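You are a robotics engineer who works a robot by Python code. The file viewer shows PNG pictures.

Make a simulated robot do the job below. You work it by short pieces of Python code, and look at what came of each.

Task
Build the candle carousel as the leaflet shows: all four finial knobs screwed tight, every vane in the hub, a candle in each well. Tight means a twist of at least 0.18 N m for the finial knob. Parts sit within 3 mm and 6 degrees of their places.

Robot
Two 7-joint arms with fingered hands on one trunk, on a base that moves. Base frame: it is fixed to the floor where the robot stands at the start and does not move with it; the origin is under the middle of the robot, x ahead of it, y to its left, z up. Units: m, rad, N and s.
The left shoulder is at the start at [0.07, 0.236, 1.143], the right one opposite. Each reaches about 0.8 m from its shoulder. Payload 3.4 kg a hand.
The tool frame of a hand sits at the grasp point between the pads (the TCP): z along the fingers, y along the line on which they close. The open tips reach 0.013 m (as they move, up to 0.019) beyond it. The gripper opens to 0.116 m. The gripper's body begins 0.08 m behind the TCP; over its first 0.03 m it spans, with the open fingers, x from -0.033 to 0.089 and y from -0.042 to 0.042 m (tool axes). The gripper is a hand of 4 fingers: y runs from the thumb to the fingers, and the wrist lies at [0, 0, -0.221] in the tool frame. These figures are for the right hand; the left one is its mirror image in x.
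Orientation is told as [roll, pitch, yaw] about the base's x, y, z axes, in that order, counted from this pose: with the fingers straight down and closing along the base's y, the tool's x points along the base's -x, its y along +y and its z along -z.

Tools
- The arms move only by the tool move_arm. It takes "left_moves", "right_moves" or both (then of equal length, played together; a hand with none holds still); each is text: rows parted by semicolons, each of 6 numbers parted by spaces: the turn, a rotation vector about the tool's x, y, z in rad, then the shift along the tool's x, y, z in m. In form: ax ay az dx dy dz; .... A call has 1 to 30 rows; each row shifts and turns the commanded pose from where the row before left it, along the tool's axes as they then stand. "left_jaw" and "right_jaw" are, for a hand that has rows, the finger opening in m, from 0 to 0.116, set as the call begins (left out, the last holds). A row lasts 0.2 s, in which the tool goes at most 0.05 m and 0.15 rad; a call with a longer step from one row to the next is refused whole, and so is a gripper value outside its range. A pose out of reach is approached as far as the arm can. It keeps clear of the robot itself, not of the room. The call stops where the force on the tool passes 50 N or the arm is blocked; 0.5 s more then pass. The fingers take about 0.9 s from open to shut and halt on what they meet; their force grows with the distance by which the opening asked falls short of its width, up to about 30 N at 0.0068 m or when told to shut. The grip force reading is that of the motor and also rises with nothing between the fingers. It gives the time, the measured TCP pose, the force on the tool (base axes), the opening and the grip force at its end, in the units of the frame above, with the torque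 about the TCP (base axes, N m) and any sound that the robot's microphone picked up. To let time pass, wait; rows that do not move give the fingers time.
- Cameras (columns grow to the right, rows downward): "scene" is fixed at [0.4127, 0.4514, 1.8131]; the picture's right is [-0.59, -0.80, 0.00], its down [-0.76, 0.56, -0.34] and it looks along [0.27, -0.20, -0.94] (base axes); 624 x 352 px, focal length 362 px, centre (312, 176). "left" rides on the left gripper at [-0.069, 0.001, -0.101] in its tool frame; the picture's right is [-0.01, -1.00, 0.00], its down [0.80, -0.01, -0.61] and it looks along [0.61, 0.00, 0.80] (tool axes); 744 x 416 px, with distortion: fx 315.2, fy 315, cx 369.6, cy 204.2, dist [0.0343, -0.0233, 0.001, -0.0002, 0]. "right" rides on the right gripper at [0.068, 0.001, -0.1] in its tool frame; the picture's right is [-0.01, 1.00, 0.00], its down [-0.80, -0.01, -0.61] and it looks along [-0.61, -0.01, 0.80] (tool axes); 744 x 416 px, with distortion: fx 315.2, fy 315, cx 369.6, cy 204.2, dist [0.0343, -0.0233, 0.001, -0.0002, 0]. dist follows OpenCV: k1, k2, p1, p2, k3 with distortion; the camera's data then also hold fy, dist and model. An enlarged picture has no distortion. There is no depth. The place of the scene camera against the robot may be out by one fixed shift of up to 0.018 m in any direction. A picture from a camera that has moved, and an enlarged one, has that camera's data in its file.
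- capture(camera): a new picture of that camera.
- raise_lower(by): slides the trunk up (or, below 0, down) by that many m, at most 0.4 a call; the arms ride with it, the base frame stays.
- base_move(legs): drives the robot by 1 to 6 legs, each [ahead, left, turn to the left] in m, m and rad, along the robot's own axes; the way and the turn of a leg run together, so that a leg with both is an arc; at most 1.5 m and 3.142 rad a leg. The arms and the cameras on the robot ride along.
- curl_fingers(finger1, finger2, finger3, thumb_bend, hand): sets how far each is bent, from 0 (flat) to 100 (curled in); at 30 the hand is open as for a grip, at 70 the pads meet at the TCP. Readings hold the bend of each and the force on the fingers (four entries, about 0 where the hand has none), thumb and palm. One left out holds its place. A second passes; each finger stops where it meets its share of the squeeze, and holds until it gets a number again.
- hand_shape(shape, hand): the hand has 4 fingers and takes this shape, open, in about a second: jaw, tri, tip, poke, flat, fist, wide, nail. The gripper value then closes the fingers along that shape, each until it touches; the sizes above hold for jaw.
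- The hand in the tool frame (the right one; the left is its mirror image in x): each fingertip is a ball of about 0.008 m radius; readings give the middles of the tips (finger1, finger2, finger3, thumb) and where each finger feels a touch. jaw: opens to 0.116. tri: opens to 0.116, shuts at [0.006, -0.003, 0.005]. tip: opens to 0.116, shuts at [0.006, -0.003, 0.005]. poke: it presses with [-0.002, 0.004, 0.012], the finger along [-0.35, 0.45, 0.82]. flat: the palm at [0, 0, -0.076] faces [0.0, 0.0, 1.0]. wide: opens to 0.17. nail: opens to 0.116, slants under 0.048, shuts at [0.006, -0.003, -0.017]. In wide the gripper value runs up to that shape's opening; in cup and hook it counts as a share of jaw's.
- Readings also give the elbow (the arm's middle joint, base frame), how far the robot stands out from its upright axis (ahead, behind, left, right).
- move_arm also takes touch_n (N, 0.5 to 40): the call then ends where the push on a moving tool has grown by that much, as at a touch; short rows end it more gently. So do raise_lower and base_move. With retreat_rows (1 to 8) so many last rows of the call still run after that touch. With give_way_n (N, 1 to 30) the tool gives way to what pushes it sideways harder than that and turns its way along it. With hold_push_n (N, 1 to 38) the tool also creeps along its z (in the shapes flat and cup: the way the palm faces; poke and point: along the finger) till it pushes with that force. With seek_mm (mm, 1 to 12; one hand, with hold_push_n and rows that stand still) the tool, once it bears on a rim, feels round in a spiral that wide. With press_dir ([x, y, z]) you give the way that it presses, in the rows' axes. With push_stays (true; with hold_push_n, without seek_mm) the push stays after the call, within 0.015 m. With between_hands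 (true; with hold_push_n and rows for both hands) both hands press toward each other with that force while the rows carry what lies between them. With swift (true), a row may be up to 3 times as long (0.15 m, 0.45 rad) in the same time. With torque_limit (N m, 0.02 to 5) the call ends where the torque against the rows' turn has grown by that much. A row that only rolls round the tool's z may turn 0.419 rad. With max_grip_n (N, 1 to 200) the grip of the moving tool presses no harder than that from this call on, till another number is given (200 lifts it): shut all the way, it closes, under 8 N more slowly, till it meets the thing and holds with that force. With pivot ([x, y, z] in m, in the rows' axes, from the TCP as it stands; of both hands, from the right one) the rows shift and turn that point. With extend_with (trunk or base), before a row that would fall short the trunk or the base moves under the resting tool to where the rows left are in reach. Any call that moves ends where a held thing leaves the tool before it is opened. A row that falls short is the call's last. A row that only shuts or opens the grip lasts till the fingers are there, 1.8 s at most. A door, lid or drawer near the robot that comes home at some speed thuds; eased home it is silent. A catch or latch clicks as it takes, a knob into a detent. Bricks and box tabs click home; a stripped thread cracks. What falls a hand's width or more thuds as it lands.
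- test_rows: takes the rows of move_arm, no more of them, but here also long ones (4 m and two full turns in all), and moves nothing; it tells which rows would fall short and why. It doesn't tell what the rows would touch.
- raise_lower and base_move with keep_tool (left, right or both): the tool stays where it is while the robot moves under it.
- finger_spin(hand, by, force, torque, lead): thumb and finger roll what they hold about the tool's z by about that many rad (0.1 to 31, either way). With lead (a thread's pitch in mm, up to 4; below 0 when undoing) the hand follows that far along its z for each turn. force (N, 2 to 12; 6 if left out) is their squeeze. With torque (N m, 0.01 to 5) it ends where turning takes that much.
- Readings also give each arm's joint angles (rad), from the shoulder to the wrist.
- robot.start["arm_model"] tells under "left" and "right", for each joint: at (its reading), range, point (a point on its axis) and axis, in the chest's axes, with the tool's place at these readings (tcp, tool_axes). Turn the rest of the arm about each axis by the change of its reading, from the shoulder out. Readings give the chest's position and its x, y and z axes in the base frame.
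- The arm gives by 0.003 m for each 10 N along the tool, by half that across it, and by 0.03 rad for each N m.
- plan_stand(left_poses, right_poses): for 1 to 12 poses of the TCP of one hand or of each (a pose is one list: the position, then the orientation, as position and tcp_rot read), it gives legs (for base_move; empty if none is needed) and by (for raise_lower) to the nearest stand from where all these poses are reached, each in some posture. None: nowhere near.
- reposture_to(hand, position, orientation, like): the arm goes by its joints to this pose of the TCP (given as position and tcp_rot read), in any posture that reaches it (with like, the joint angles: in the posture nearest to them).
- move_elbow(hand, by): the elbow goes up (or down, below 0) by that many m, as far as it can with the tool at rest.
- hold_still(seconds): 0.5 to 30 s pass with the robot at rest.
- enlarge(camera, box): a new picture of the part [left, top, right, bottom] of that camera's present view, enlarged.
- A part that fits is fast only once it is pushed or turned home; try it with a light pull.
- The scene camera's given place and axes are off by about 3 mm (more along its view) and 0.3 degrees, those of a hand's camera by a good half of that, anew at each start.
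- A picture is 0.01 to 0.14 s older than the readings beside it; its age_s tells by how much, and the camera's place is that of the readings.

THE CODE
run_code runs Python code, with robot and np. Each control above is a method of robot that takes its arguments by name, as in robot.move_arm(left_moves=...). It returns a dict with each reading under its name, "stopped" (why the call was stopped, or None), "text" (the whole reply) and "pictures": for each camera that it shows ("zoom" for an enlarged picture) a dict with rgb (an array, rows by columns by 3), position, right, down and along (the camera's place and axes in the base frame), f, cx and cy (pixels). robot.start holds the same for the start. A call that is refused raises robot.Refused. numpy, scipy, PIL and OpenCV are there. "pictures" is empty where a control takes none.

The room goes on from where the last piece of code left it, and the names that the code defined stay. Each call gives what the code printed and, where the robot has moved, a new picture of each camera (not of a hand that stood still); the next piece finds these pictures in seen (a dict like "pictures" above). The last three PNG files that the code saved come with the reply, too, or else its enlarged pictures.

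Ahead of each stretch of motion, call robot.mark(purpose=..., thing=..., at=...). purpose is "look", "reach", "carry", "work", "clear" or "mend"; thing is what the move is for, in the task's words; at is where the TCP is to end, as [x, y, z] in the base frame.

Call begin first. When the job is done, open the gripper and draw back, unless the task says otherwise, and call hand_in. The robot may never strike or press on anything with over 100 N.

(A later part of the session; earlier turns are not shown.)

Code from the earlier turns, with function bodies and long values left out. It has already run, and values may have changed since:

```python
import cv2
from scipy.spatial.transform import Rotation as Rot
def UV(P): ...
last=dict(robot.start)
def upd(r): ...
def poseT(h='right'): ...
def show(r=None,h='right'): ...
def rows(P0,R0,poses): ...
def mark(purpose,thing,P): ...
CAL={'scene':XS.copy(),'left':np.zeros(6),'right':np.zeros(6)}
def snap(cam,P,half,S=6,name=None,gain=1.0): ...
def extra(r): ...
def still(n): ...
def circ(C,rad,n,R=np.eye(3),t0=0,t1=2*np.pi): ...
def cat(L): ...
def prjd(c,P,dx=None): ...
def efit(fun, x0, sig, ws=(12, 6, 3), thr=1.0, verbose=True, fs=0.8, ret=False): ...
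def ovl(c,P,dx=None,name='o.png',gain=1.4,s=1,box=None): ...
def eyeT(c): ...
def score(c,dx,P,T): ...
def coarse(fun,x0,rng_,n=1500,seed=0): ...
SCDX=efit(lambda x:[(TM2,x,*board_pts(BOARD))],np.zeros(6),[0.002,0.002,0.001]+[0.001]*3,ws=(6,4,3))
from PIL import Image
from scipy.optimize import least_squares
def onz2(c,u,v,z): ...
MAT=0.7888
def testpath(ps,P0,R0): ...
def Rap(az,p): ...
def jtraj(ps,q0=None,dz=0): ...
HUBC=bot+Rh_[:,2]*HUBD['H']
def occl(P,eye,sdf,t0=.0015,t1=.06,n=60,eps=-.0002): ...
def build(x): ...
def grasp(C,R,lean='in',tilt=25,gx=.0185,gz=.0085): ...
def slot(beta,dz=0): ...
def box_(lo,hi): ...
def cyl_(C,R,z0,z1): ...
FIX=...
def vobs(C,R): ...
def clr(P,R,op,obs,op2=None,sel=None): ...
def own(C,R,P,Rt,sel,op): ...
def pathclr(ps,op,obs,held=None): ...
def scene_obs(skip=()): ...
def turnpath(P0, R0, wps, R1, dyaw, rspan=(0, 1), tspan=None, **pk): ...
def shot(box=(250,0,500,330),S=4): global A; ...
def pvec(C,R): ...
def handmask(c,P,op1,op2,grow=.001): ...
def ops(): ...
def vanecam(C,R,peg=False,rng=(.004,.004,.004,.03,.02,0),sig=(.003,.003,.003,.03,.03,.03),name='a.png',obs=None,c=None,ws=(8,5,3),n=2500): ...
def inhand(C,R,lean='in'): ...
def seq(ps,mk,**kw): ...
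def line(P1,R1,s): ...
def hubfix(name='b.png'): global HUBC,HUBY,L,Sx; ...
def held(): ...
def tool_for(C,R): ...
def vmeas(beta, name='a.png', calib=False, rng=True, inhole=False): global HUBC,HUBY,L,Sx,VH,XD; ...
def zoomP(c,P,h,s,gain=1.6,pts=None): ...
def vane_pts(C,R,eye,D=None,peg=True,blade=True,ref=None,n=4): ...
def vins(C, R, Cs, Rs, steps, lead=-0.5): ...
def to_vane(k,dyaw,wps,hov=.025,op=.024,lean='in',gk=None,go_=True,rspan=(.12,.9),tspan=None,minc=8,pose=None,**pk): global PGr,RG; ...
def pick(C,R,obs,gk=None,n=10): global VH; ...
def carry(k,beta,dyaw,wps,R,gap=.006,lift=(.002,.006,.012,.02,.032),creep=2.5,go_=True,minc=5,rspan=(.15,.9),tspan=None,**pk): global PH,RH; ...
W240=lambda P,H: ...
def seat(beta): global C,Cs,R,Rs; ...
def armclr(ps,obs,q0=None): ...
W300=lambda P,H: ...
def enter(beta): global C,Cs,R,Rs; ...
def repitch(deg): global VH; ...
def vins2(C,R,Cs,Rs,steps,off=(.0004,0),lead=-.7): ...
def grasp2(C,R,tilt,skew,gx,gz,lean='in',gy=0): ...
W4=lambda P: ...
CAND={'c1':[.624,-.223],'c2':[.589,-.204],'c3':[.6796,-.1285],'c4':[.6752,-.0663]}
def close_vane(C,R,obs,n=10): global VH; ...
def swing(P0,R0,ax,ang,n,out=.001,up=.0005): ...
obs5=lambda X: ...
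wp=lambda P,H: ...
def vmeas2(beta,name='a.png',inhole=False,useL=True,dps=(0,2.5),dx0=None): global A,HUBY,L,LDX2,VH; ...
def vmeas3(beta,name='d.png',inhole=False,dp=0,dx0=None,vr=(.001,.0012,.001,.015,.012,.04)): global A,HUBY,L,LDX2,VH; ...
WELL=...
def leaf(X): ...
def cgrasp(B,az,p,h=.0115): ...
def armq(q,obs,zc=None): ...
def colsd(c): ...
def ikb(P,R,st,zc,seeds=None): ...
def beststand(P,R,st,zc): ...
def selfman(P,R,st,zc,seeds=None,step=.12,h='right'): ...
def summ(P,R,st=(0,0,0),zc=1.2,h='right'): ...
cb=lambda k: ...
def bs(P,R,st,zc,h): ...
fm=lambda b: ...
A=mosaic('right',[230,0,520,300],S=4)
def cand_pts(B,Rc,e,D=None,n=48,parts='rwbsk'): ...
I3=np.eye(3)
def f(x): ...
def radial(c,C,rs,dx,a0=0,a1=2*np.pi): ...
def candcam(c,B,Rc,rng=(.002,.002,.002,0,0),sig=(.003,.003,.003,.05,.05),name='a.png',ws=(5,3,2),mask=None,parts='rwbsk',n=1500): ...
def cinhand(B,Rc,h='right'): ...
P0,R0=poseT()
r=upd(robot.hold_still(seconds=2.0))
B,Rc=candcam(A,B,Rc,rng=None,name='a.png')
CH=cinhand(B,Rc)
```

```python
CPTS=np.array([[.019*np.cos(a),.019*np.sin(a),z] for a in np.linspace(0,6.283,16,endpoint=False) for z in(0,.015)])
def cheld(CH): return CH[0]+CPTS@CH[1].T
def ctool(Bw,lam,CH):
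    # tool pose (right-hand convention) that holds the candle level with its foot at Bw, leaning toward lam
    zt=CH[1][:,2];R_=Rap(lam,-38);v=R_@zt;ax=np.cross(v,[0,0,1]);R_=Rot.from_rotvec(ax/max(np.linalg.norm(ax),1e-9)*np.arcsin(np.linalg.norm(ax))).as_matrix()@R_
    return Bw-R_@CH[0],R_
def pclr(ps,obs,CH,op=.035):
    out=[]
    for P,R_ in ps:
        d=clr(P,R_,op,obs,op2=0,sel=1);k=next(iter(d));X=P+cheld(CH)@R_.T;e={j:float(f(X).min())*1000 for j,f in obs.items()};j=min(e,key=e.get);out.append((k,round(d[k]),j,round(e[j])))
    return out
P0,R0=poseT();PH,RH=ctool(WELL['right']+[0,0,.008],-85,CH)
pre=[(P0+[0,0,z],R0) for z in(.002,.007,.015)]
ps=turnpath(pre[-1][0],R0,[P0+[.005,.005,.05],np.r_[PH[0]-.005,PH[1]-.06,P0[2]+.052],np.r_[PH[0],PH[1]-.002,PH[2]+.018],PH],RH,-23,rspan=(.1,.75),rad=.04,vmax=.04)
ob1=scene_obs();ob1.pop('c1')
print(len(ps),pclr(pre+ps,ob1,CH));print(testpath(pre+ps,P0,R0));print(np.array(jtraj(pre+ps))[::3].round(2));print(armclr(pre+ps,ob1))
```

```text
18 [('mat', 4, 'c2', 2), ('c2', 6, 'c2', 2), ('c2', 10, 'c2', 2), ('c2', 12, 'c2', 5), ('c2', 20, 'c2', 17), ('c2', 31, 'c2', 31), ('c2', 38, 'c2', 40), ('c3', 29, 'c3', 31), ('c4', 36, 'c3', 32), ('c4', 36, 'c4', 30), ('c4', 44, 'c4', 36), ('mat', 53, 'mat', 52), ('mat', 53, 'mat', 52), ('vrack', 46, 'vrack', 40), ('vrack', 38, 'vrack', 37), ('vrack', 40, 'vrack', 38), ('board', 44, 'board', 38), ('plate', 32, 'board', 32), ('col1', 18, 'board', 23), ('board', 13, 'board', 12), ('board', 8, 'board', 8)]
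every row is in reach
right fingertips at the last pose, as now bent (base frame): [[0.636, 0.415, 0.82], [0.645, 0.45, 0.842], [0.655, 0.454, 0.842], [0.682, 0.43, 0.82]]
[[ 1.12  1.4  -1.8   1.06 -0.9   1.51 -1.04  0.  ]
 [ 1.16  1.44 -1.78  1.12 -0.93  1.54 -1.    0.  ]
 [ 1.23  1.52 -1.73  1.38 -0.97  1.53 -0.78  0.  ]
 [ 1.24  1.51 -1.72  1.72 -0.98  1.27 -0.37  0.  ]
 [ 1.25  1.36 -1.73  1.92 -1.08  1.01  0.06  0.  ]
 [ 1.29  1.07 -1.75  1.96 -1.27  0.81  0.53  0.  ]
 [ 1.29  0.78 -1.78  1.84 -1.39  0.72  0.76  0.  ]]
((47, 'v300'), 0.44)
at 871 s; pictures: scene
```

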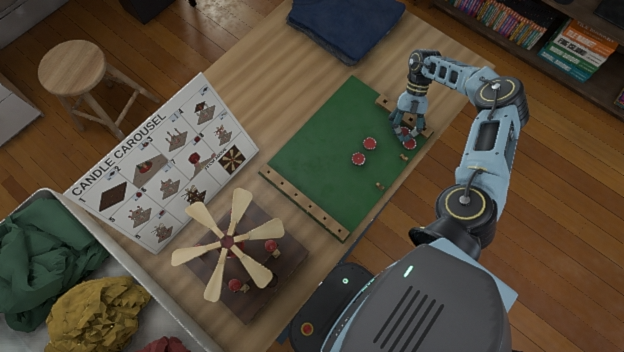

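```python
pre=[(P0+np.array([.88,-.47,0])*s+[0,0,z],R0) for s,z in((.0005,.002),(.001,.007),(.0015,.015))]
mark('carry','candle',PH);r=upd(robot.move_arm(right_moves=rows(P0,R0,pre+ps)));show();extra(r);FIX.pop('c1');CAND.pop('c1')
RW=.0196;DW=.0045
def wellfit(c,Wc,B,Rc,hm,rng=(.004,.004,.002),sig=(.004,.004,.002),ws=(5,3,2)):
    e=eyeT(c);csd=lambda X:cyl_([0,0],.019,0,.015)((X-B)@Rc)
    def mk(W0):
        a=np.arctan2(*(e-W0)[1::-1]);P,T=cat([circ(W0,RW,90)]);m=~hm(P)&~occl(P,e,csd,t0=0,eps=.0004,t1=.06);return P[m]-W0,T[m]
    if rng is not None:
        Pl,Tl=mk(Wc);f=lambda x:[(c,None,Wc+x+Pl,Tl)];Wc=Wc+coarse(f,np.zeros(3),rng,n=1500)
    Pl,Tl=mk(Wc);f=lambda x:[(c,None,Wc+x+Pl,Tl)];x,sd=efit(f,np.zeros(3),sig,ws=ws,ret=True,thr=.5);print('well',(Wc+x).round(4),'sd',(sd*1000).round(2));return Wc+x,f(x)[0][2]
def cmeas(Wc,rng=(.004,.004,.002),crng=(.001,.0015,.001,.04,.04),parts='rwbsk',name='a.png',wsig=(.004,.004,.002)):
    global CH,B,Rc
    shot((230,0,520,250));P0,R0=poseT();B,Rc=candcam(A,P0+R0@CH[0],R0@CH[1],rng=crng,name=None,parts=parts);CH=cinhand(B,Rc)
    hm=lambda P:handmask(A,P,*ops(),grow=.001);Wn,Pw=wellfit(A,Wc,B,Rc,hm,rng,wsig)
    Pc=cand_pts(B,Rc,eyeT(A),parts=parts)[0];Image.fromarray(ovl(A,np.r_[Pw,Pc],None,None,gain=1.8,s=1.6,box=[180,80,980,780])).save(name)
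    fw=R0[:,2]*[1,1,0];fw/=np.linalg.norm(fw);sd_=np.cross(fw,[0,0,1]);d=B-Wn
    print('candle foot - well mm: forward %.2f right %.2f up %.2f'%(d@fw*1000,d@sd_*1000,d[2]*1000),'| lean fwd %.1f right %.1f'%(np.degrees(Rc[:,2]@fw),np.degrees(Rc[:,2]@sd_)));return Wn
Wn=cmeas(WELL['right'])
```

```text
right uvz [0.7376 0.2761 0.8361] rpy [  0.6 -37.7  94.6] w 0.0202 gf 6.2 F [-0.6  0.   0. ] M [0.03, 0.01, 0.01] ff [5.1, 0.0, 0.1, 0.0, 5.0, 0.0] q [ 1.29  0.74 -1.83  1.81 -1.39  0.66  0.75] zc 1.2005 t 875.7 stop None
  >> right_touch: [[0.019, 0.0191, 0.004], -, -, [0.0196, -0.0178, 0.0036]]
efit n 104 inl 87 med 0.46
candle [0.7394 0.262  0.8118] axis [-0.002 -0.003  1.   ] sd [0.03 0.13 0.07 1.91 2.25]
pinch - candle axis mm: forward 2.38 side -1.58 height 10.18 tilt 37.6 roll 0.6
efit n 49 inl 45 med 0.35
well [0.7375 0.2632 0.8022] sd [0.04 0.2  0.18]
candle foot - well mm: forward -1.38 right 1.74 up 9.61 | lean fwd -0.1 right -0.1
at 876 s; pictures: scene, right, a.png
```

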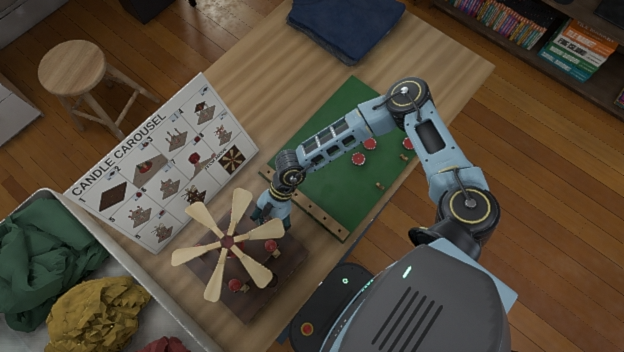

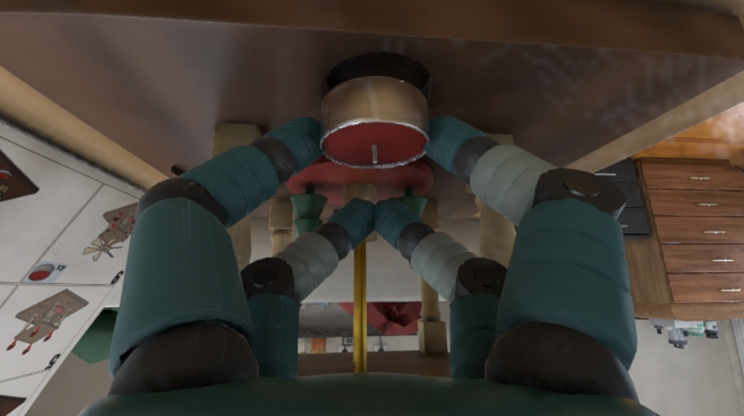

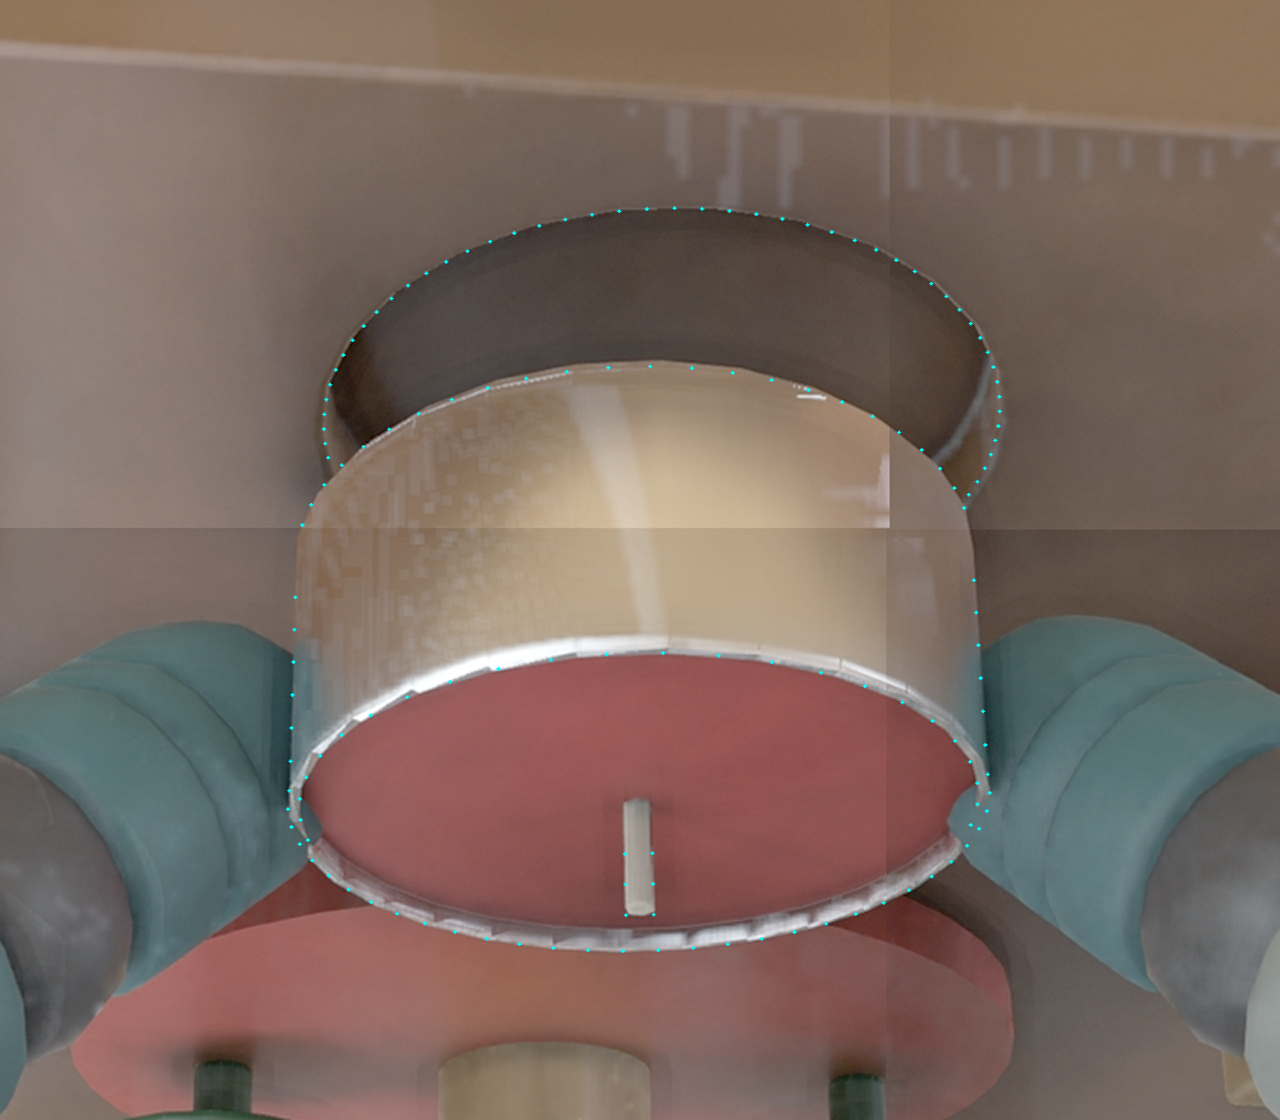

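```python
for zt in(.810,.813):
    a_,b_,c_=[onz2(A,180+x/1.6,80+y/1.6,zt) for x,y in((222,1066),(857,1080),(545,1043))];print(a_,b_,np.degrees(np.arctan2(*(a_-b_)[1::-1])))
def cmove(Wn,z1,prof=((.45,.25),(.85,.6),(1,.88),(1,1)),off=(0,0,0),**kw):
    P0,R0=poseT();d=Wn+[0,0,z1]+off-B
    seq([(P0+d*[a,a,b],R0) for a,b in prof],('carry','candle'),**kw);return d
cmove(Wn,.0018);Wn=cmeas(Wn,rng=(.002,.002,.0015))
```

```text
Traceback (most recent call last):
  File "code397", line 2, in <module>
    a_,b_,c_=[onz2(A,180+x/1.6,80+y/1.6,zt) for x,y in((222,1066),(857,1080),(545,1043))];print(a_,b_,np.degrees(np.arctan2(*(a_-b_)[1::-1])))
              ~~~~^^^^^^^^^^^^^^^^^^^^^^^^^
  File "code99", line 5, in onz2
    cc=corr(c,c['kind'],dx=None if c.get('dx') is None else np.r_[RT@c['dx'][:3],RT@c['dx'][3:]]);return UV(onz(cc,u+.5,v+.5,z))
                                                                                                            ~~~^^^^^^^^^^^^^^^^
  File "code4", line 23, in onz
    o,d=ray(c,u,v); return o+d*(z-o[2])/d[2]
        ~~~^^^^^^^
TypeError: 'numpy.ndarray' object is not callable
at 876 s; pictures: none, as the robot has not moved
```

```python
def backz(c,uv,z,P0):
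    o=least_squares(lambda x:prjd(c,np.array([[x[0],x[1],z]]),c.get('dx'))[0]-uv,np.array(P0[:2],float),x_scale=.01);return np.r_[o.x,z]
def ray(c,u,v):
    d=np.array(c['along'])+np.array(c['right'])*(u-c['cx'])/c['f']+np.array(c['down'])*(v-c['cy'])/c.get('fy',c['f']);return np.array(c['position']),d/np.linalg.norm(d)
for zt in(.810,.813):
    a_,b_,c_=[backz(A,np.array([180+x/1.6,80+y/1.6]),zt,[.74,.35]) for x,y in((222,1066),(857,1080),(545,1043))];print(a_,b_,np.degrees(np.arctan2(*(a_-b_)[1::-1])),onz2(A,180+222/1.6,80+1066/1.6,zt))
def cmove(Wn,z1,prof=((.45,.25),(.85,.6),(1,.88),(1,1)),off=(0,0,0),**kw):
    P0,R0=poseT();d=Wn+[0,0,z1]+off-B
    seq([(P0+d*[a,a,b],R0) for a,b in prof],('carry','candle'),**kw);return d
cmove(Wn,.0018);Wn=cmeas(Wn,rng=(.002,.002,.0015))
```

```text
[0.7724 0.3578 0.81  ] [0.7067 0.3597 0.81  ] -1.6428002199531324 [0.7724 0.3578 0.81  ]
[0.7713 0.3485 0.813 ] [0.7087 0.3503 0.813 ] -1.6428002199531204 [0.7713 0.3485 0.813 ]
right uvz [0.7372 0.276  0.8278] rpy [  0.6 -37.7  94.4] w 0.0202 gf 6.4 F [-0.6 -0.1  0.6] M [0.02, -0.01, 0.0] ff [5.0, 0.1, 0.0, 0.0, 5.0, 0.1] q [ 1.27  0.74 -1.84  1.8  -1.4   0.65  0.74] zc 1.2005 t 876.9 stop None
  >> right_touch: [[0.0181, 0.0204, 0.0042], -, -, [0.0191, -0.0179, 0.004]]
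efit n 104 inl 89 med 0.41
candle [0.7363 0.2623 0.802 ] axis [-0.002 -0.003  1.   ] sd [0.03 0.13 0.07 1.86 2.17]
pinch - candle axis mm: forward 2.37 side -1.57 height 10.17 tilt 37.6 roll 0.6
efit n 25 inl 16 med 0.62
well [0.7359 0.262  0.8022] sd [0.26 0.87 0.68]
candle foot - well mm: forward 0.22 right 0.48 up -0.27 | lean fwd -0.2 right -0.1
at 877 s; pictures: scene, right, a.png
```

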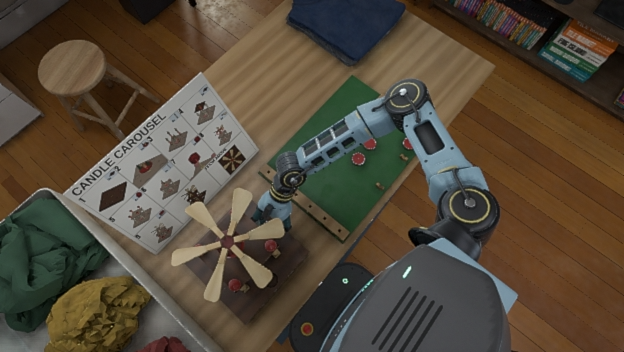

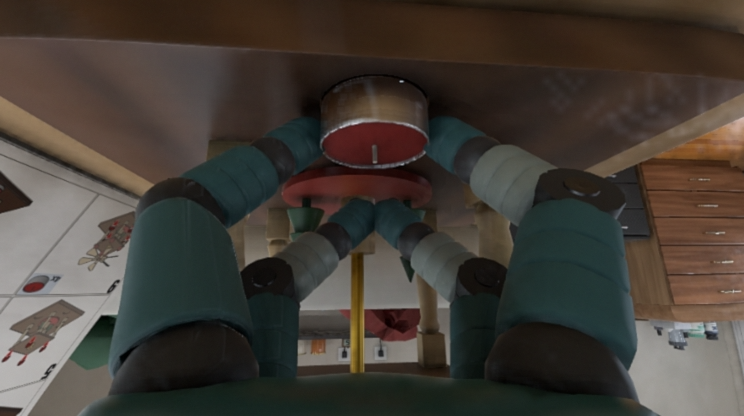

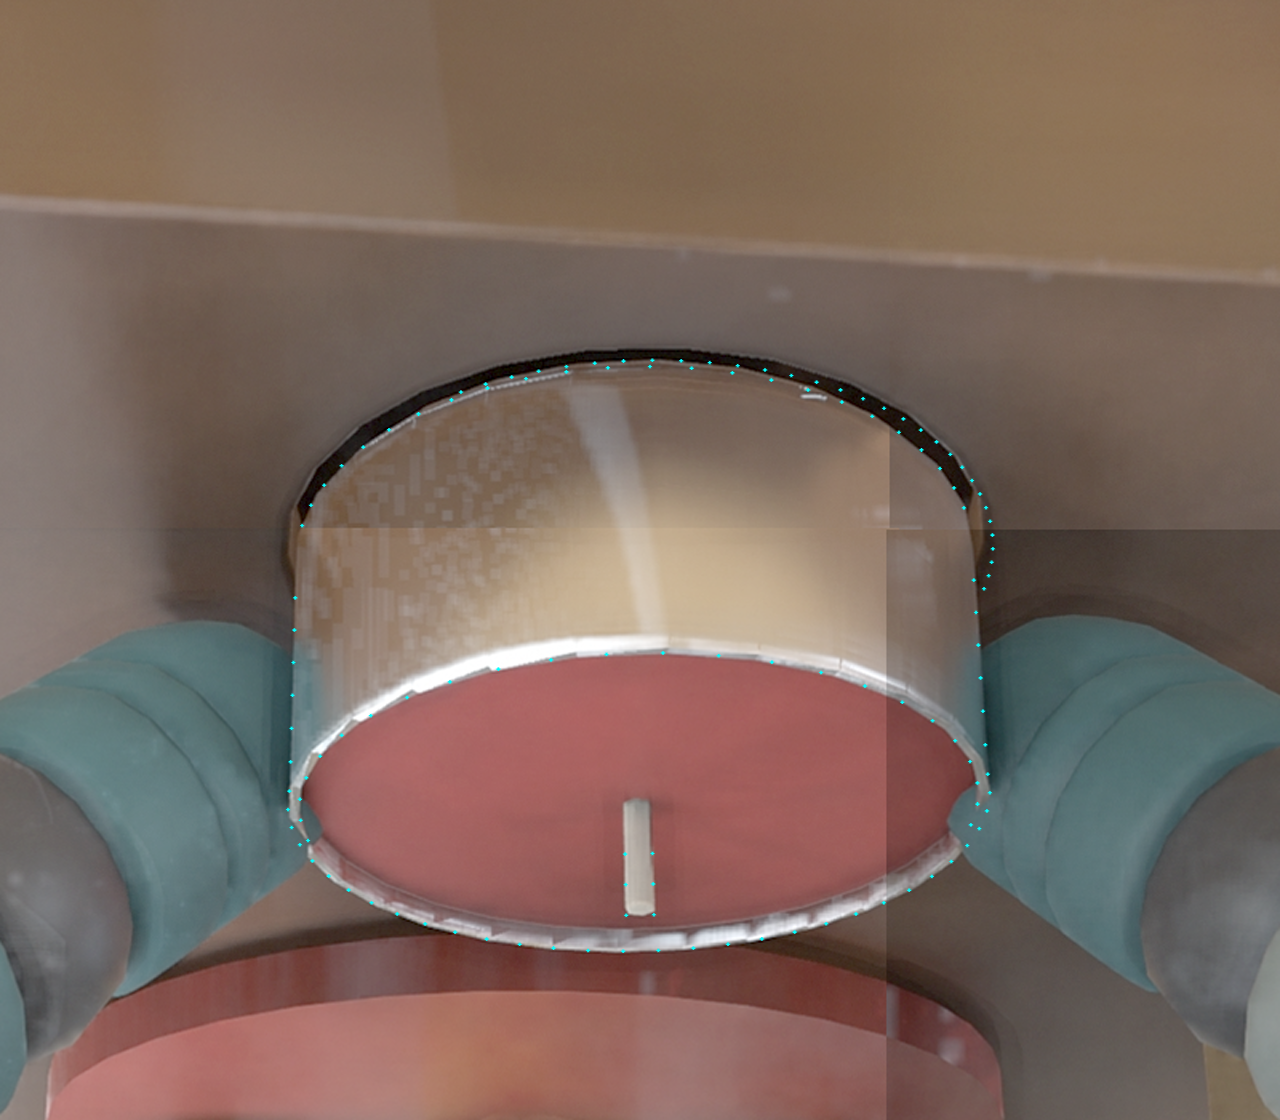

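```python
def wellfit2(c,B,Rc,hm,fw,name='a.png'):
    # rim of the well as the first edge outside the candle's foot
    e=eyeT(c);a=np.arctan2(*(e-B)[1::-1]);an=np.r_[np.linspace(-1.55,1.55,41)]+a;g=c['rgb'].astype(float).sum(2);g=cv2.GaussianBlur(g,(0,0),1.0)
    res=[]
    for fwd in(-.0015,-.0007,0,.0007,.0015):
      for up_ in np.arange(-.001,.0031,.0005):
        W0=B-fw*fwd-[0,0,up_];P,T=circ(W0,RW,50,I3,a-1.5,a+1.5);csd=lambda X:cyl_([0,0],.019,-.0004,.015)((X-B)@Rc)
        m=~hm(P)&~occl(P,e,csd,t0=0,eps=.0002,t1=.06)
        if m.sum()>30: res.append((score(c,None,P[m],T[m]),fwd,up_,W0,P[m]-W0,T[m]))
    res.sort(key=lambda t:-t[0]);print([(round(t[0],2),t[1]*1000,round(t[2]*1000,1)) for t in res[:5]])
    _,_,_,W0,Pl,Tl=res[0];f=lambda x:[(c,None,W0+x+Pl,Tl)];x,sd=efit(f,np.zeros(3),[.002]*3,ws=(3,2,1.5),ret=True,thr=.5);Wn=W0+x
    Image.fromarray(ovl(c,f(x)[0][2],None,None,gain=1.8,s=2.2,box=[300,220,860,560])).save(name)
    d=B-Wn;print('candle foot - well mm: forward %.2f right %.2f up %.2f'%(d@fw*1000,d@np.cross(fw,[0,0,1])*1000,d[2]*1000),(sd*1000).round(2));return Wn
P0,R0=poseT();fw=R0[:,2]*[1,1,0];fw/=np.linalg.norm(fw)
Wn=wellfit2(A,B,Rc,lambda P:handmask(A,P,*ops(),grow=.001),fw)
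```

```text
[(np.float64(3.76), 0, np.float64(0.5)), (np.float64(3.69), -0.7, np.float64(1.0)), (np.float64(3.64), 0.7, np.float64(0.0)), (np.float64(3.23), 1.5, np.float64(-0.5)), (np.float64(3.13), -1.5, np.float64(2.0))]
efit n 50 inl 45 med 0.39
candle foot - well mm: forward -0.46 right 0.12 up 0.90 [0.04 0.24 0.2 ]
at 877 s; pictures: a.png
```

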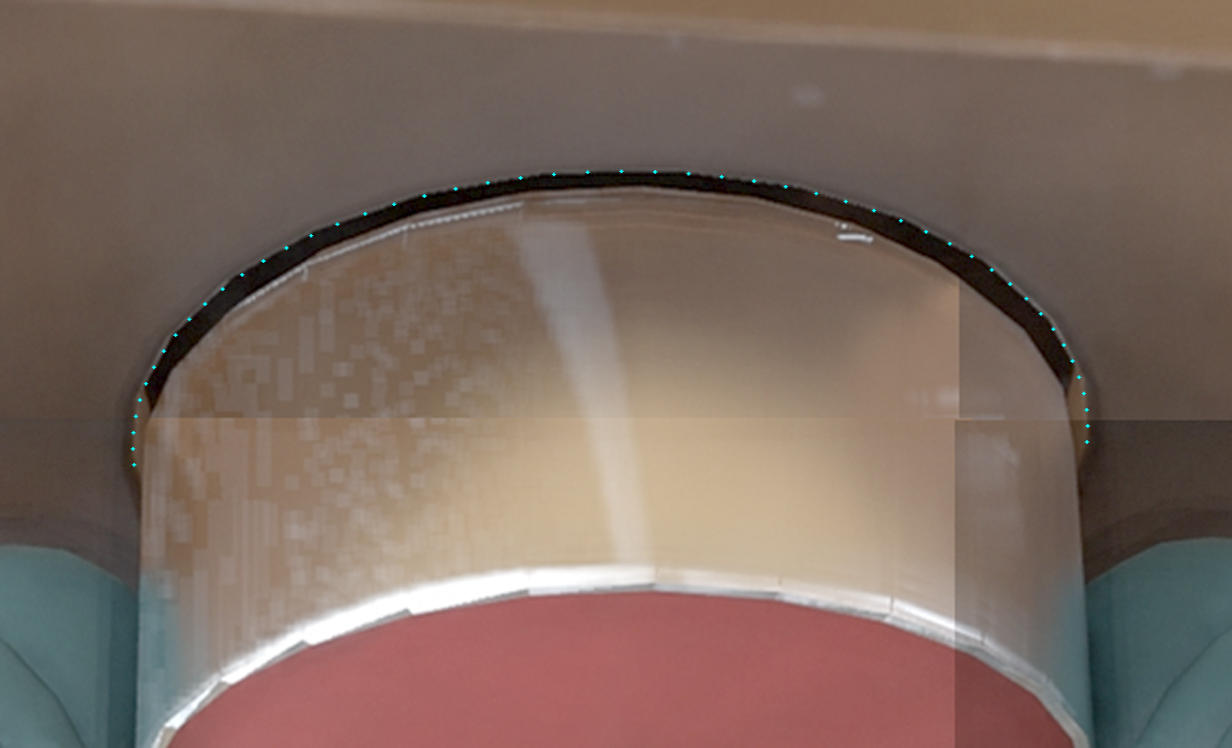

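```python
d=cmove(Wn,-.0013,prof=((.8,.25),(1,.65),(1,1)),off=-fw*.0001,touch_n=3);print(d*1000)
shot((230,0,520,250));P0,R0=poseT();B,Rc=candcam(A,P0+R0@CH[0],R0@CH[1],rng=None,name=None,parts='rwsk');cinhand(B,Rc)
Image.fromarray(ovl(A,HUBC[None]+9,None,None,gain=1.8,s=1.6,box=[180,80,980,780])).save('a.png')
```

```text
right uvz [0.7366 0.2757 0.8277] rpy [  0.5 -37.6  94.6] w 0.0202 gf 6.5 F [-0.4  0.8  2. ] M [0.02, -0.04, 0.05] ff [5.5, 0.1, 0.0, 0.0, 7.3, 0.0] q [ 1.27  0.74 -1.84  1.79 -1.4   0.64  0.74] zc 1.2005 t 878.2 stop stopped in row 3 (right hand): the force on the tool changed by as much as was asked; the commanded pose now lies on the row's line, as far along as the tool got
  >> right_touch: [[0.0189, 0.0199, 0.0043], -, -, [0.0201, -0.0192, 0.0061]]
  >> stopped in row 3 (right hand): the force on the tool changed by as much as was asked; the commanded pose now lies on the row's line, as far along as the tool got
[-0.1579  0.3492 -2.2035]
efit n 76 inl 69 med 0.38
candle [0.7366 0.2622 0.8015] axis [-0.008 -0.006  1.   ] sd [0.03 0.22 0.11 2.21 2.33]
pinch - candle axis mm: forward 2.34 side -1.63 height 10.08 tilt 37.4 roll 0.8
at 878 s; pictures: scene, a.png
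```

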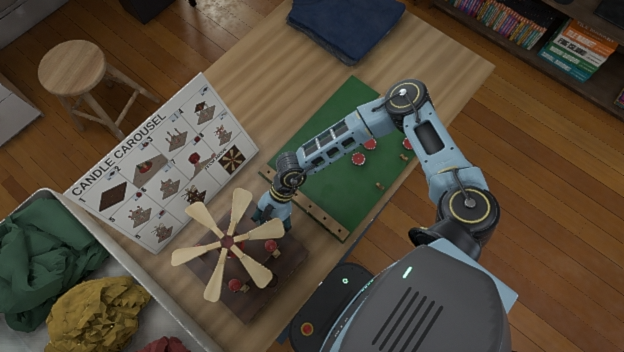

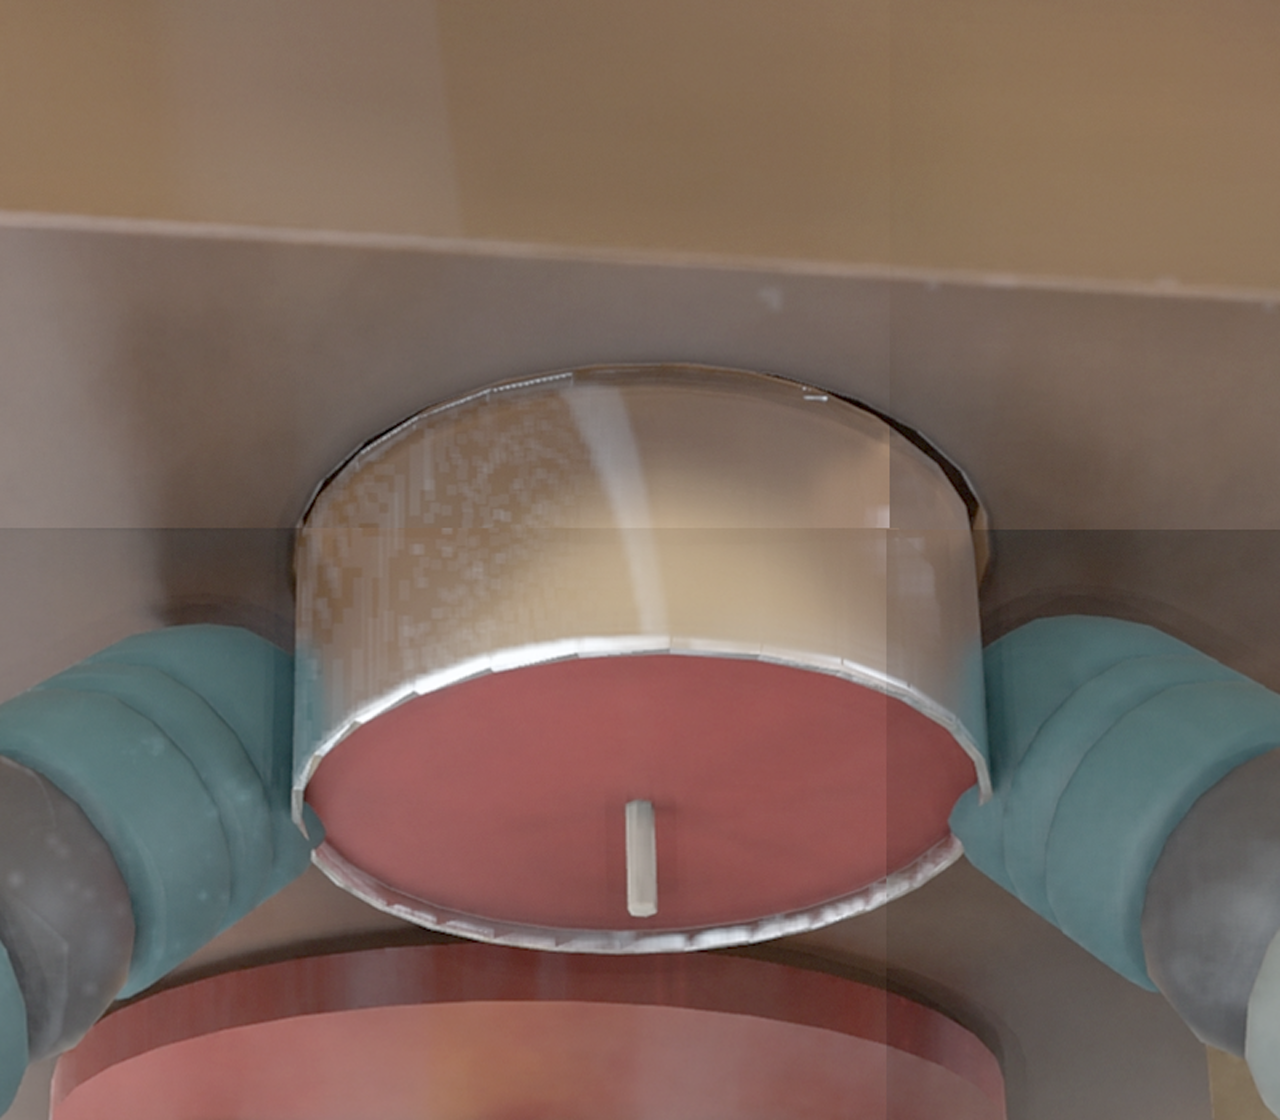

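```python
P0,R0=poseT();mark('clear','candle',P0);r=upd(robot.move_arm(right_moves=still(3),right_jaw=.047,max_grip_n=200));show();extra(r)
shot((230,0,520,250));B,Rc=candcam(A,Wn-[0,0,.0045],I3,rng=(.002,.002,.003,.1,.1),name=None,parts='rwk');print((B-Wn)*1000)
Image.fromarray(ovl(A,cand_pts(B,Rc,eyeT(A),parts='rwk')[0],None,None,gain=1.8,s=1.6,box=[180,80,980,780])).save('a.png')
```

```text
right uvz [0.736  0.2772 0.8261] rpy [  0.6 -37.7  94.6] w 0.047 gf 0.0 F [-0.2 -1.2 -0.2] M [-0.04, -0.01, 0.03] ff [0.0, 0.0, 0.1, 0.0, 0.0, 0.0] q [ 1.27  0.74 -1.84  1.8  -1.4   0.64  0.74] zc 1.2005 t 879.9 stop None
  >> right_mean force: [-0.23, -0.17, 0.62]
efit n 80 inl 76 med 0.33
candle [0.7363 0.2622 0.7973] axis [ 0.001 -0.001  1.   ] sd [0.03 0.17 0.09 2.08 2.21]
[ 0.1649 -0.5548 -3.7376]
at 880 s; pictures: scene, right, a.png
```

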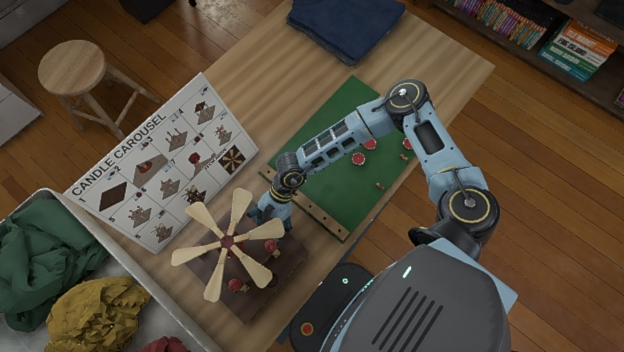

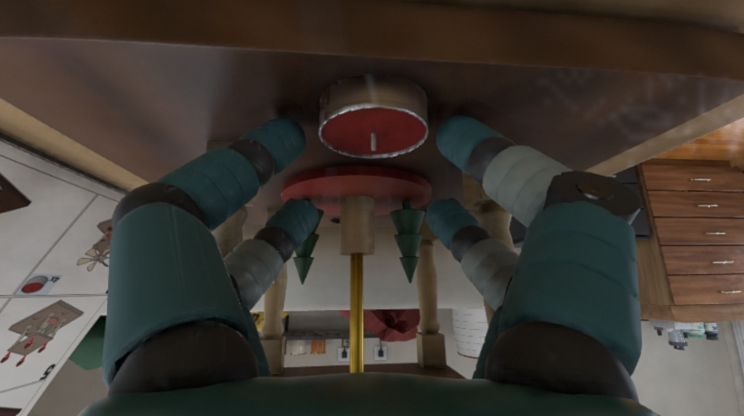

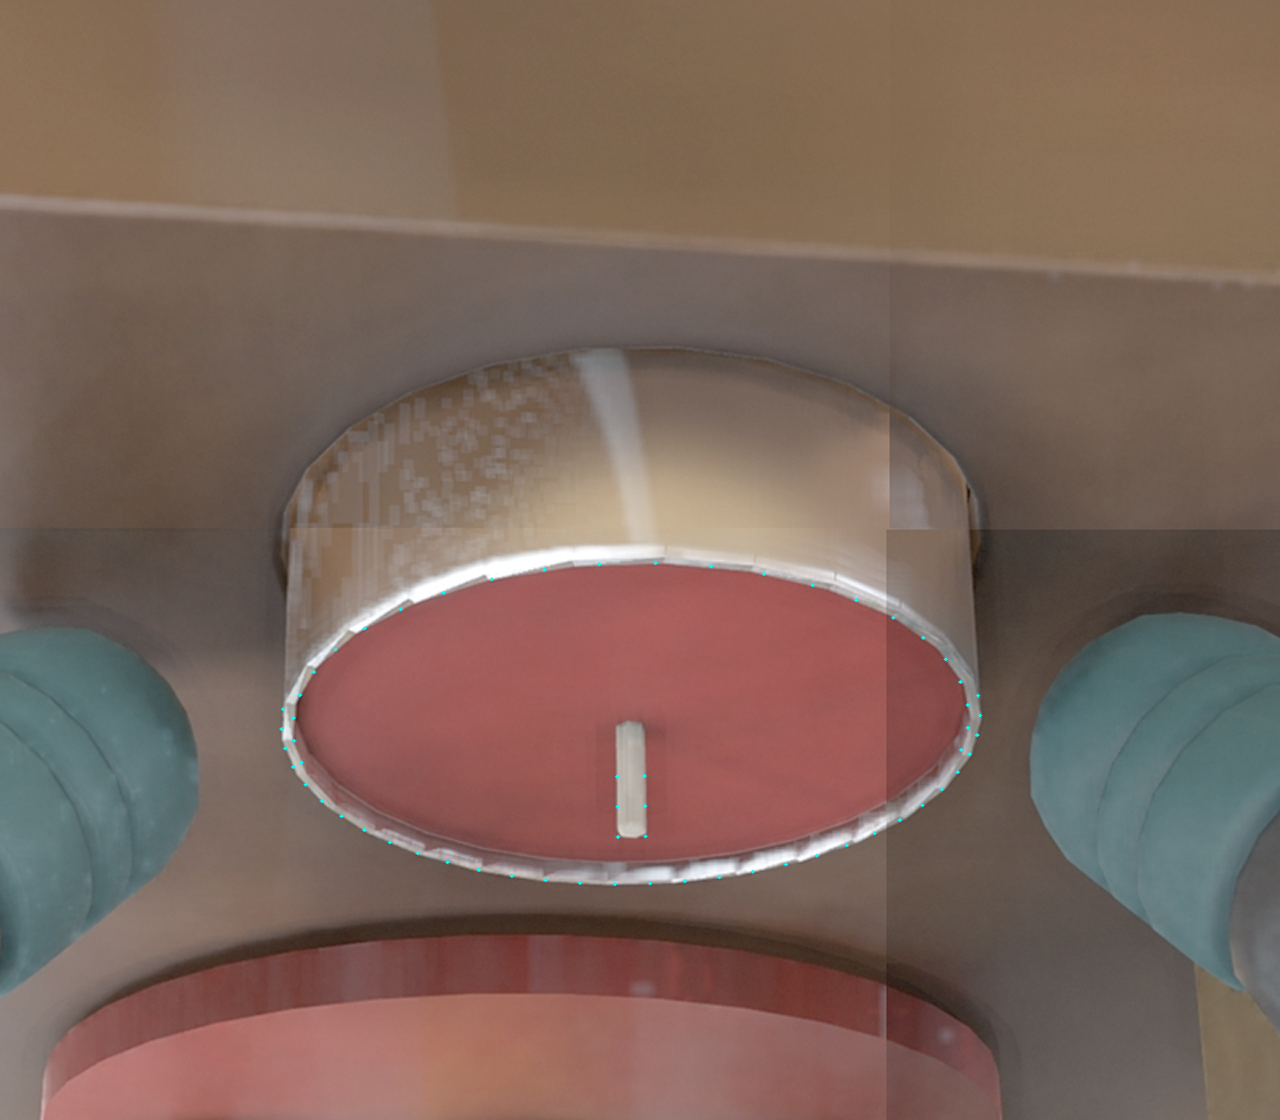

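```python
def cobs(Bf): 
    a,b=cyl_(Bf,.019,Bf[2],Bf[2]+.015),cyl_(Bf,.0015,Bf[2],Bf[2]+.022);return lambda X:np.minimum(a(X),b(X))
FIX['wr']=cobs(WELL['right']-[0,0,.0045])
try: print(CAL)
except Exception as e: print(e)
print(poseT('left'),last['left_joint angles'],last['left_shape'],last['left_grip_width'],UV(np.array(last['left_elbow'])),last['robot x, y, heading'])
Sc=snap('scene',[.62,-.16,.8],(40,30),S=6);Sc['dx']=SCDX;Image.fromarray(ovl(Sc,np.concatenate([circ(np.r_[CAND[k],MAT+.015],.019,20)[0] for k in CAND]),SCDX,None,s=2)).save('b.png')
```

```text
{'scene': array([ 0.0102, -0.0039,  0.0004,  0.0014, -0.0009, -0.0019]), 'left': array([-0.0031, -0.0006, -0.0011,  0.0014,  0.0023, -0.0004]), 'right': array([ 0.0001, -0.0006, -0.001 ,  0.0026, -0.0008, -0.0026])}
(array([0.6184, 0.6214, 1.1515]), array([[ 0.4274, -0.8954,  0.1249],
       [-0.857 , -0.4452, -0.2594],
       [ 0.2879,  0.0038, -0.9577]])) [1.471, 1.88, -0.843, 2.327, -0.932, 1.74, 1.073] jaw 0.116 [0.3447 0.7998 1.2288] [0.2584, 0.3684, 0.228]
at 880 s; pictures: b.png
```

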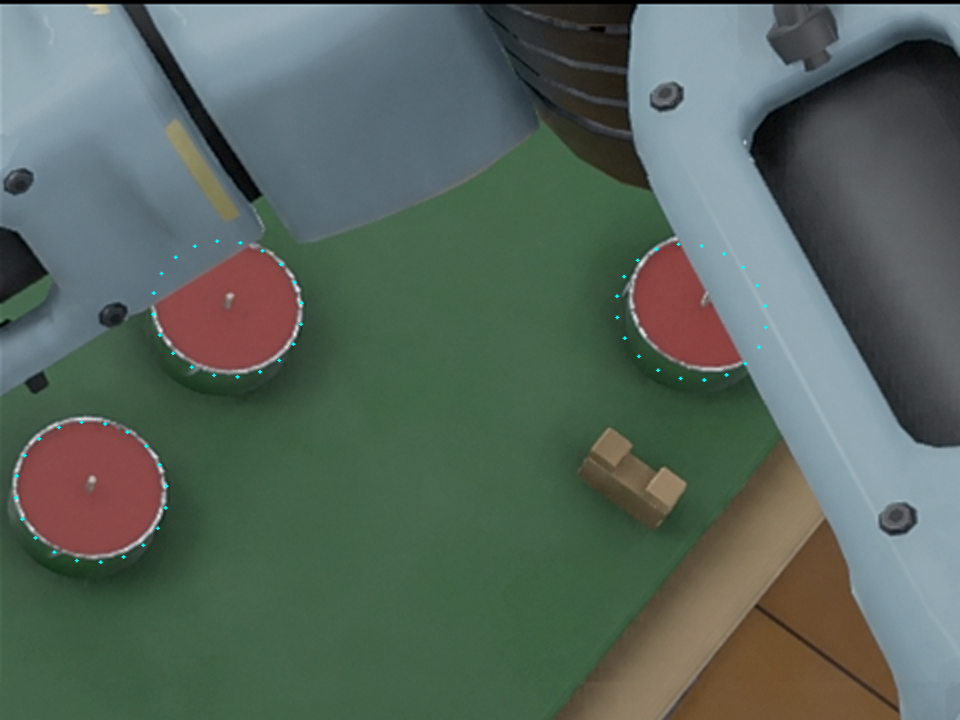

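```python
Ct=np.r_[CAND['c2'],MAT+.015]
ff=lambda x:[(Sc,SCDX,*circ(Ct+[x[0],x[1],0],.0192,30,I3,np.radians(30),np.radians(200)))]
xx=coarse(ff,[0,0],(.005,.005),n=500);print(xx);CAND['c2']=list(Ct[:2]+xx);FIX['c2']=cobs(cb('c2'))
print(CAND)
ob2=scene_obs();ob2.pop('c2')
for az in(-75,-65,-55,-45):
    P,Rt=cgrasp(cb('c2'),az,-38,h=.0115);print(az,clr(P,Rt,.048,ob2),clr(P,Rt,.035,ob2,op2=0,sel=1),summ(P,Rt,st=(-.06,-.33,0)))
D1=np.array([-.06,-.33,0])
P2,R2=cgrasp(cb('c2'),-60,-38,h=.0115);Pp=P2+[0,0,.045]-D1
P0,R0=poseT();pre=[(P0+[0,0,.003],R0),(P0+[0,-.003,.011],R0)]
ps=turnpath(pre[-1][0],R0,[P0+[0,-.02,.03],np.r_[P0[0]-.01,P0[1]-.07,P0[2]+.036],Pp],R2,25,rspan=(.35,1),rad=.03,vmax=.04)
print(len(ps),pathclr(pre+ps,.047,scene_obs()));print(testpath(pre+ps,P0,R0));print(np.array(jtraj(pre+ps))[::3].round(2),armclr(pre+ps,scene_obs()))
print([next(iter(clr(Pp+D1*k,R2,.047,scene_obs()).items())) for k in np.linspace(0,1,12)])
```

```text
[-0.0009 -0.0039]
{'c2': [np.float64(0.5881478422634405), np.float64(-0.20786436138947728)], 'c3': [0.6796, -0.1285], 'c4': [0.6752, -0.0663]}
-75 {'mat': 2.7, 'table': 10.5, 'rest2': 16.4, 'crack': 20.0} {'mat': 2.4, 'rest2': 5.3, 'table': 10.2, 'crack': 20.3}  + m0.48 arm509 ch202 q[ 0.7  1.2 -1.3  2.  -1.4  0.9  0.2] - m0.05 arm509 ch91 q[-0.2  0.2  0.1  2.  -2.2  2.  -0. ]
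-65 {'mat': 2.7, 'table': 10.5, 'rest2': 11.5, 'crack': 15.8} {'mat': 2.4, 'rest2': 3.2, 'table': 10.2, 'crack': 16.8}  + m0.55 arm491 ch214 q[ 1.3  1.2 -1.9  2.  -1.2  0.9  0. ] - m0.54 arm491 ch215 q[ 1.3  1.2 -2.   2.  -1.1  0.8 -0. ]
-55 {'mat': 2.7, 'rest2': 6.3, 'table': 10.5, 'crack': 12.5} {'rest2': 2.2, 'mat': 2.4, 'table': 10.2, 'crack': 14.1}  - m0.61 arm472 ch221 q[ 1.2  1.1 -1.9  1.9 -1.2  1.  -0.1]
-45 {'mat': 2.7, 'rest2': 3.9, 'crack': 10.0, 'table': 10.5} {'mat': 2.4, 'rest2': 2.5, 'table': 10.2, 'crack': 12.0}  - m0.67 arm452 ch222 q[ 1.2  1.  -1.8  1.8 -1.2  1.1 -0.2]
7 [('wr', 2.4), ('wr', 6.7), ('wr', 13.8), ('wr', 32.1), ('vrack', 47.1), ('vrack', 34.6), ('vrack', 33.4), ('vrack', 32.7), ('vrack', 32.5)]
every row is in reach
right fingertips at the last pose, as now bent (base frame): [[0.58, 0.244, 0.845], [0.559, 0.265, 0.869], [0.605, 0.308, 0.868], [0.626, 0.287, 0.846]]
[[ 1.27  0.73 -1.83  1.79 -1.39  0.66  0.74  0.  ]
 [ 1.32  0.88 -1.81  1.89 -1.34  0.72  0.68  0.  ]
 [ 1.29  1.14 -1.79  2.   -1.18  0.95  0.19  0.  ]] ((47, 'v300'), 0.48)
[('vrack', 32.5), ('vrack', 34.9), ('mat', 47.7), ('mat', 47.7), ('rest1', 28.6), ('rest1', 24.5), ('rest1', 31.6), ('c4', 34.6), ('rest2', 25.7), ('rest2', 24.5), ('rest2', 30.6), ('c2', 35.6)]
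at 880 s; pictures: scene
```

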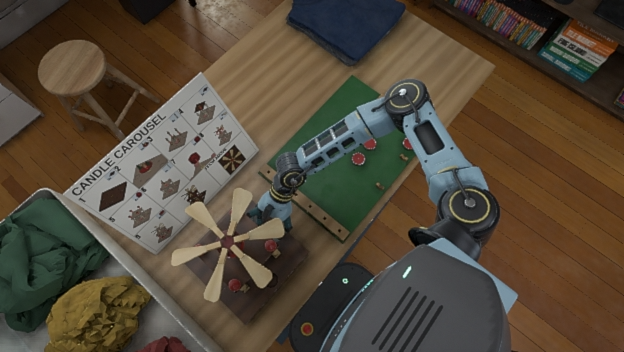

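```python
P2,R2=cgrasp(cb('c2'),-72,-38,h=.0115);Pp=P2+[0,0,.042]-D1
ps=turnpath(pre[-1][0],R0,[P0+[0,-.02,.03],np.r_[P0[0]-.01,P0[1]-.07,P0[2]+.034],Pp],R2,13,rspan=(.35,1),rad=.03,vmax=.04)
seq(pre+ps,('clear','candle'))
mark('reach','candle',P2+[0,0,.042]);r=upd(robot.base_move(legs=[[-.06,-.33,0]]));print(r['text'][:300]);show();show(h='left');extra(r);print(last['robot x, y, heading'],UV(np.array(last['chest position'])))
```

```text
right uvz [0.6448 0.1328 0.8581] rpy [  0.2 -37.8 107.6] w 0.047 gf 0.0 F [0.4 0.4 0.7] M [-0.03, -0.01, 0.03] ff [0.2, 0.0, 0.1, 0.0, 0.0, 0.0] q [ 1.24  1.31 -1.8   2.12 -1.24  0.9   0.2 ] zc 1.2015 t 882.3 stop None
clock: 884.6
left_position: [0.4755, 0.4171, 1.1507]
left_tcp_rot: [0.004, 0.292, 2.258]
left_wrist_force: [0.2, 0.2, 0.3]
left_moment: [0.04, 0.03, 0.02]
left_grip_width: 0.116
left_grasp_force: 0.1
left_shape: jaw
left_bend: [30.0, 30.0, 30.0, 30.0]
left_finger forces: [0.0, 0.0, 0.0, 0.1, 0.1, 0.
right uvz [ 0.5851 -0.1903  0.859 ] rpy [  0.3 -37.9 107.5] w 0.047 gf 0.2 F [-0.  -0.2 -0.6] M [0.02, 0.02, 0.0] ff [0.0, 0.1, 0.1, 0.1, 0.1, 0.1] q [ 1.24  1.3  -1.8   2.11 -1.23  0.9   0.2 ] zc 1.2024 t 884.6 stop None
left uvz [0.5577 0.2985 1.1507] rpy [  0.2  16.7 116.3] w 0.116 gf 0.1 F [0.2 0.1 0.3] M [0.04, 0.03, 0.02] ff [0.0, 0.0, 0.0, 0.1, 0.1, 0.0] q [ 1.47  1.88 -0.84  2.33 -0.94  1.74  1.08] zc 1.2024 t 884.6 stop None
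[0.2714, 0.0393, 0.217] [ 0.2764 -0.0228  1.2024]
at 885 s; pictures: scene, right, left
```

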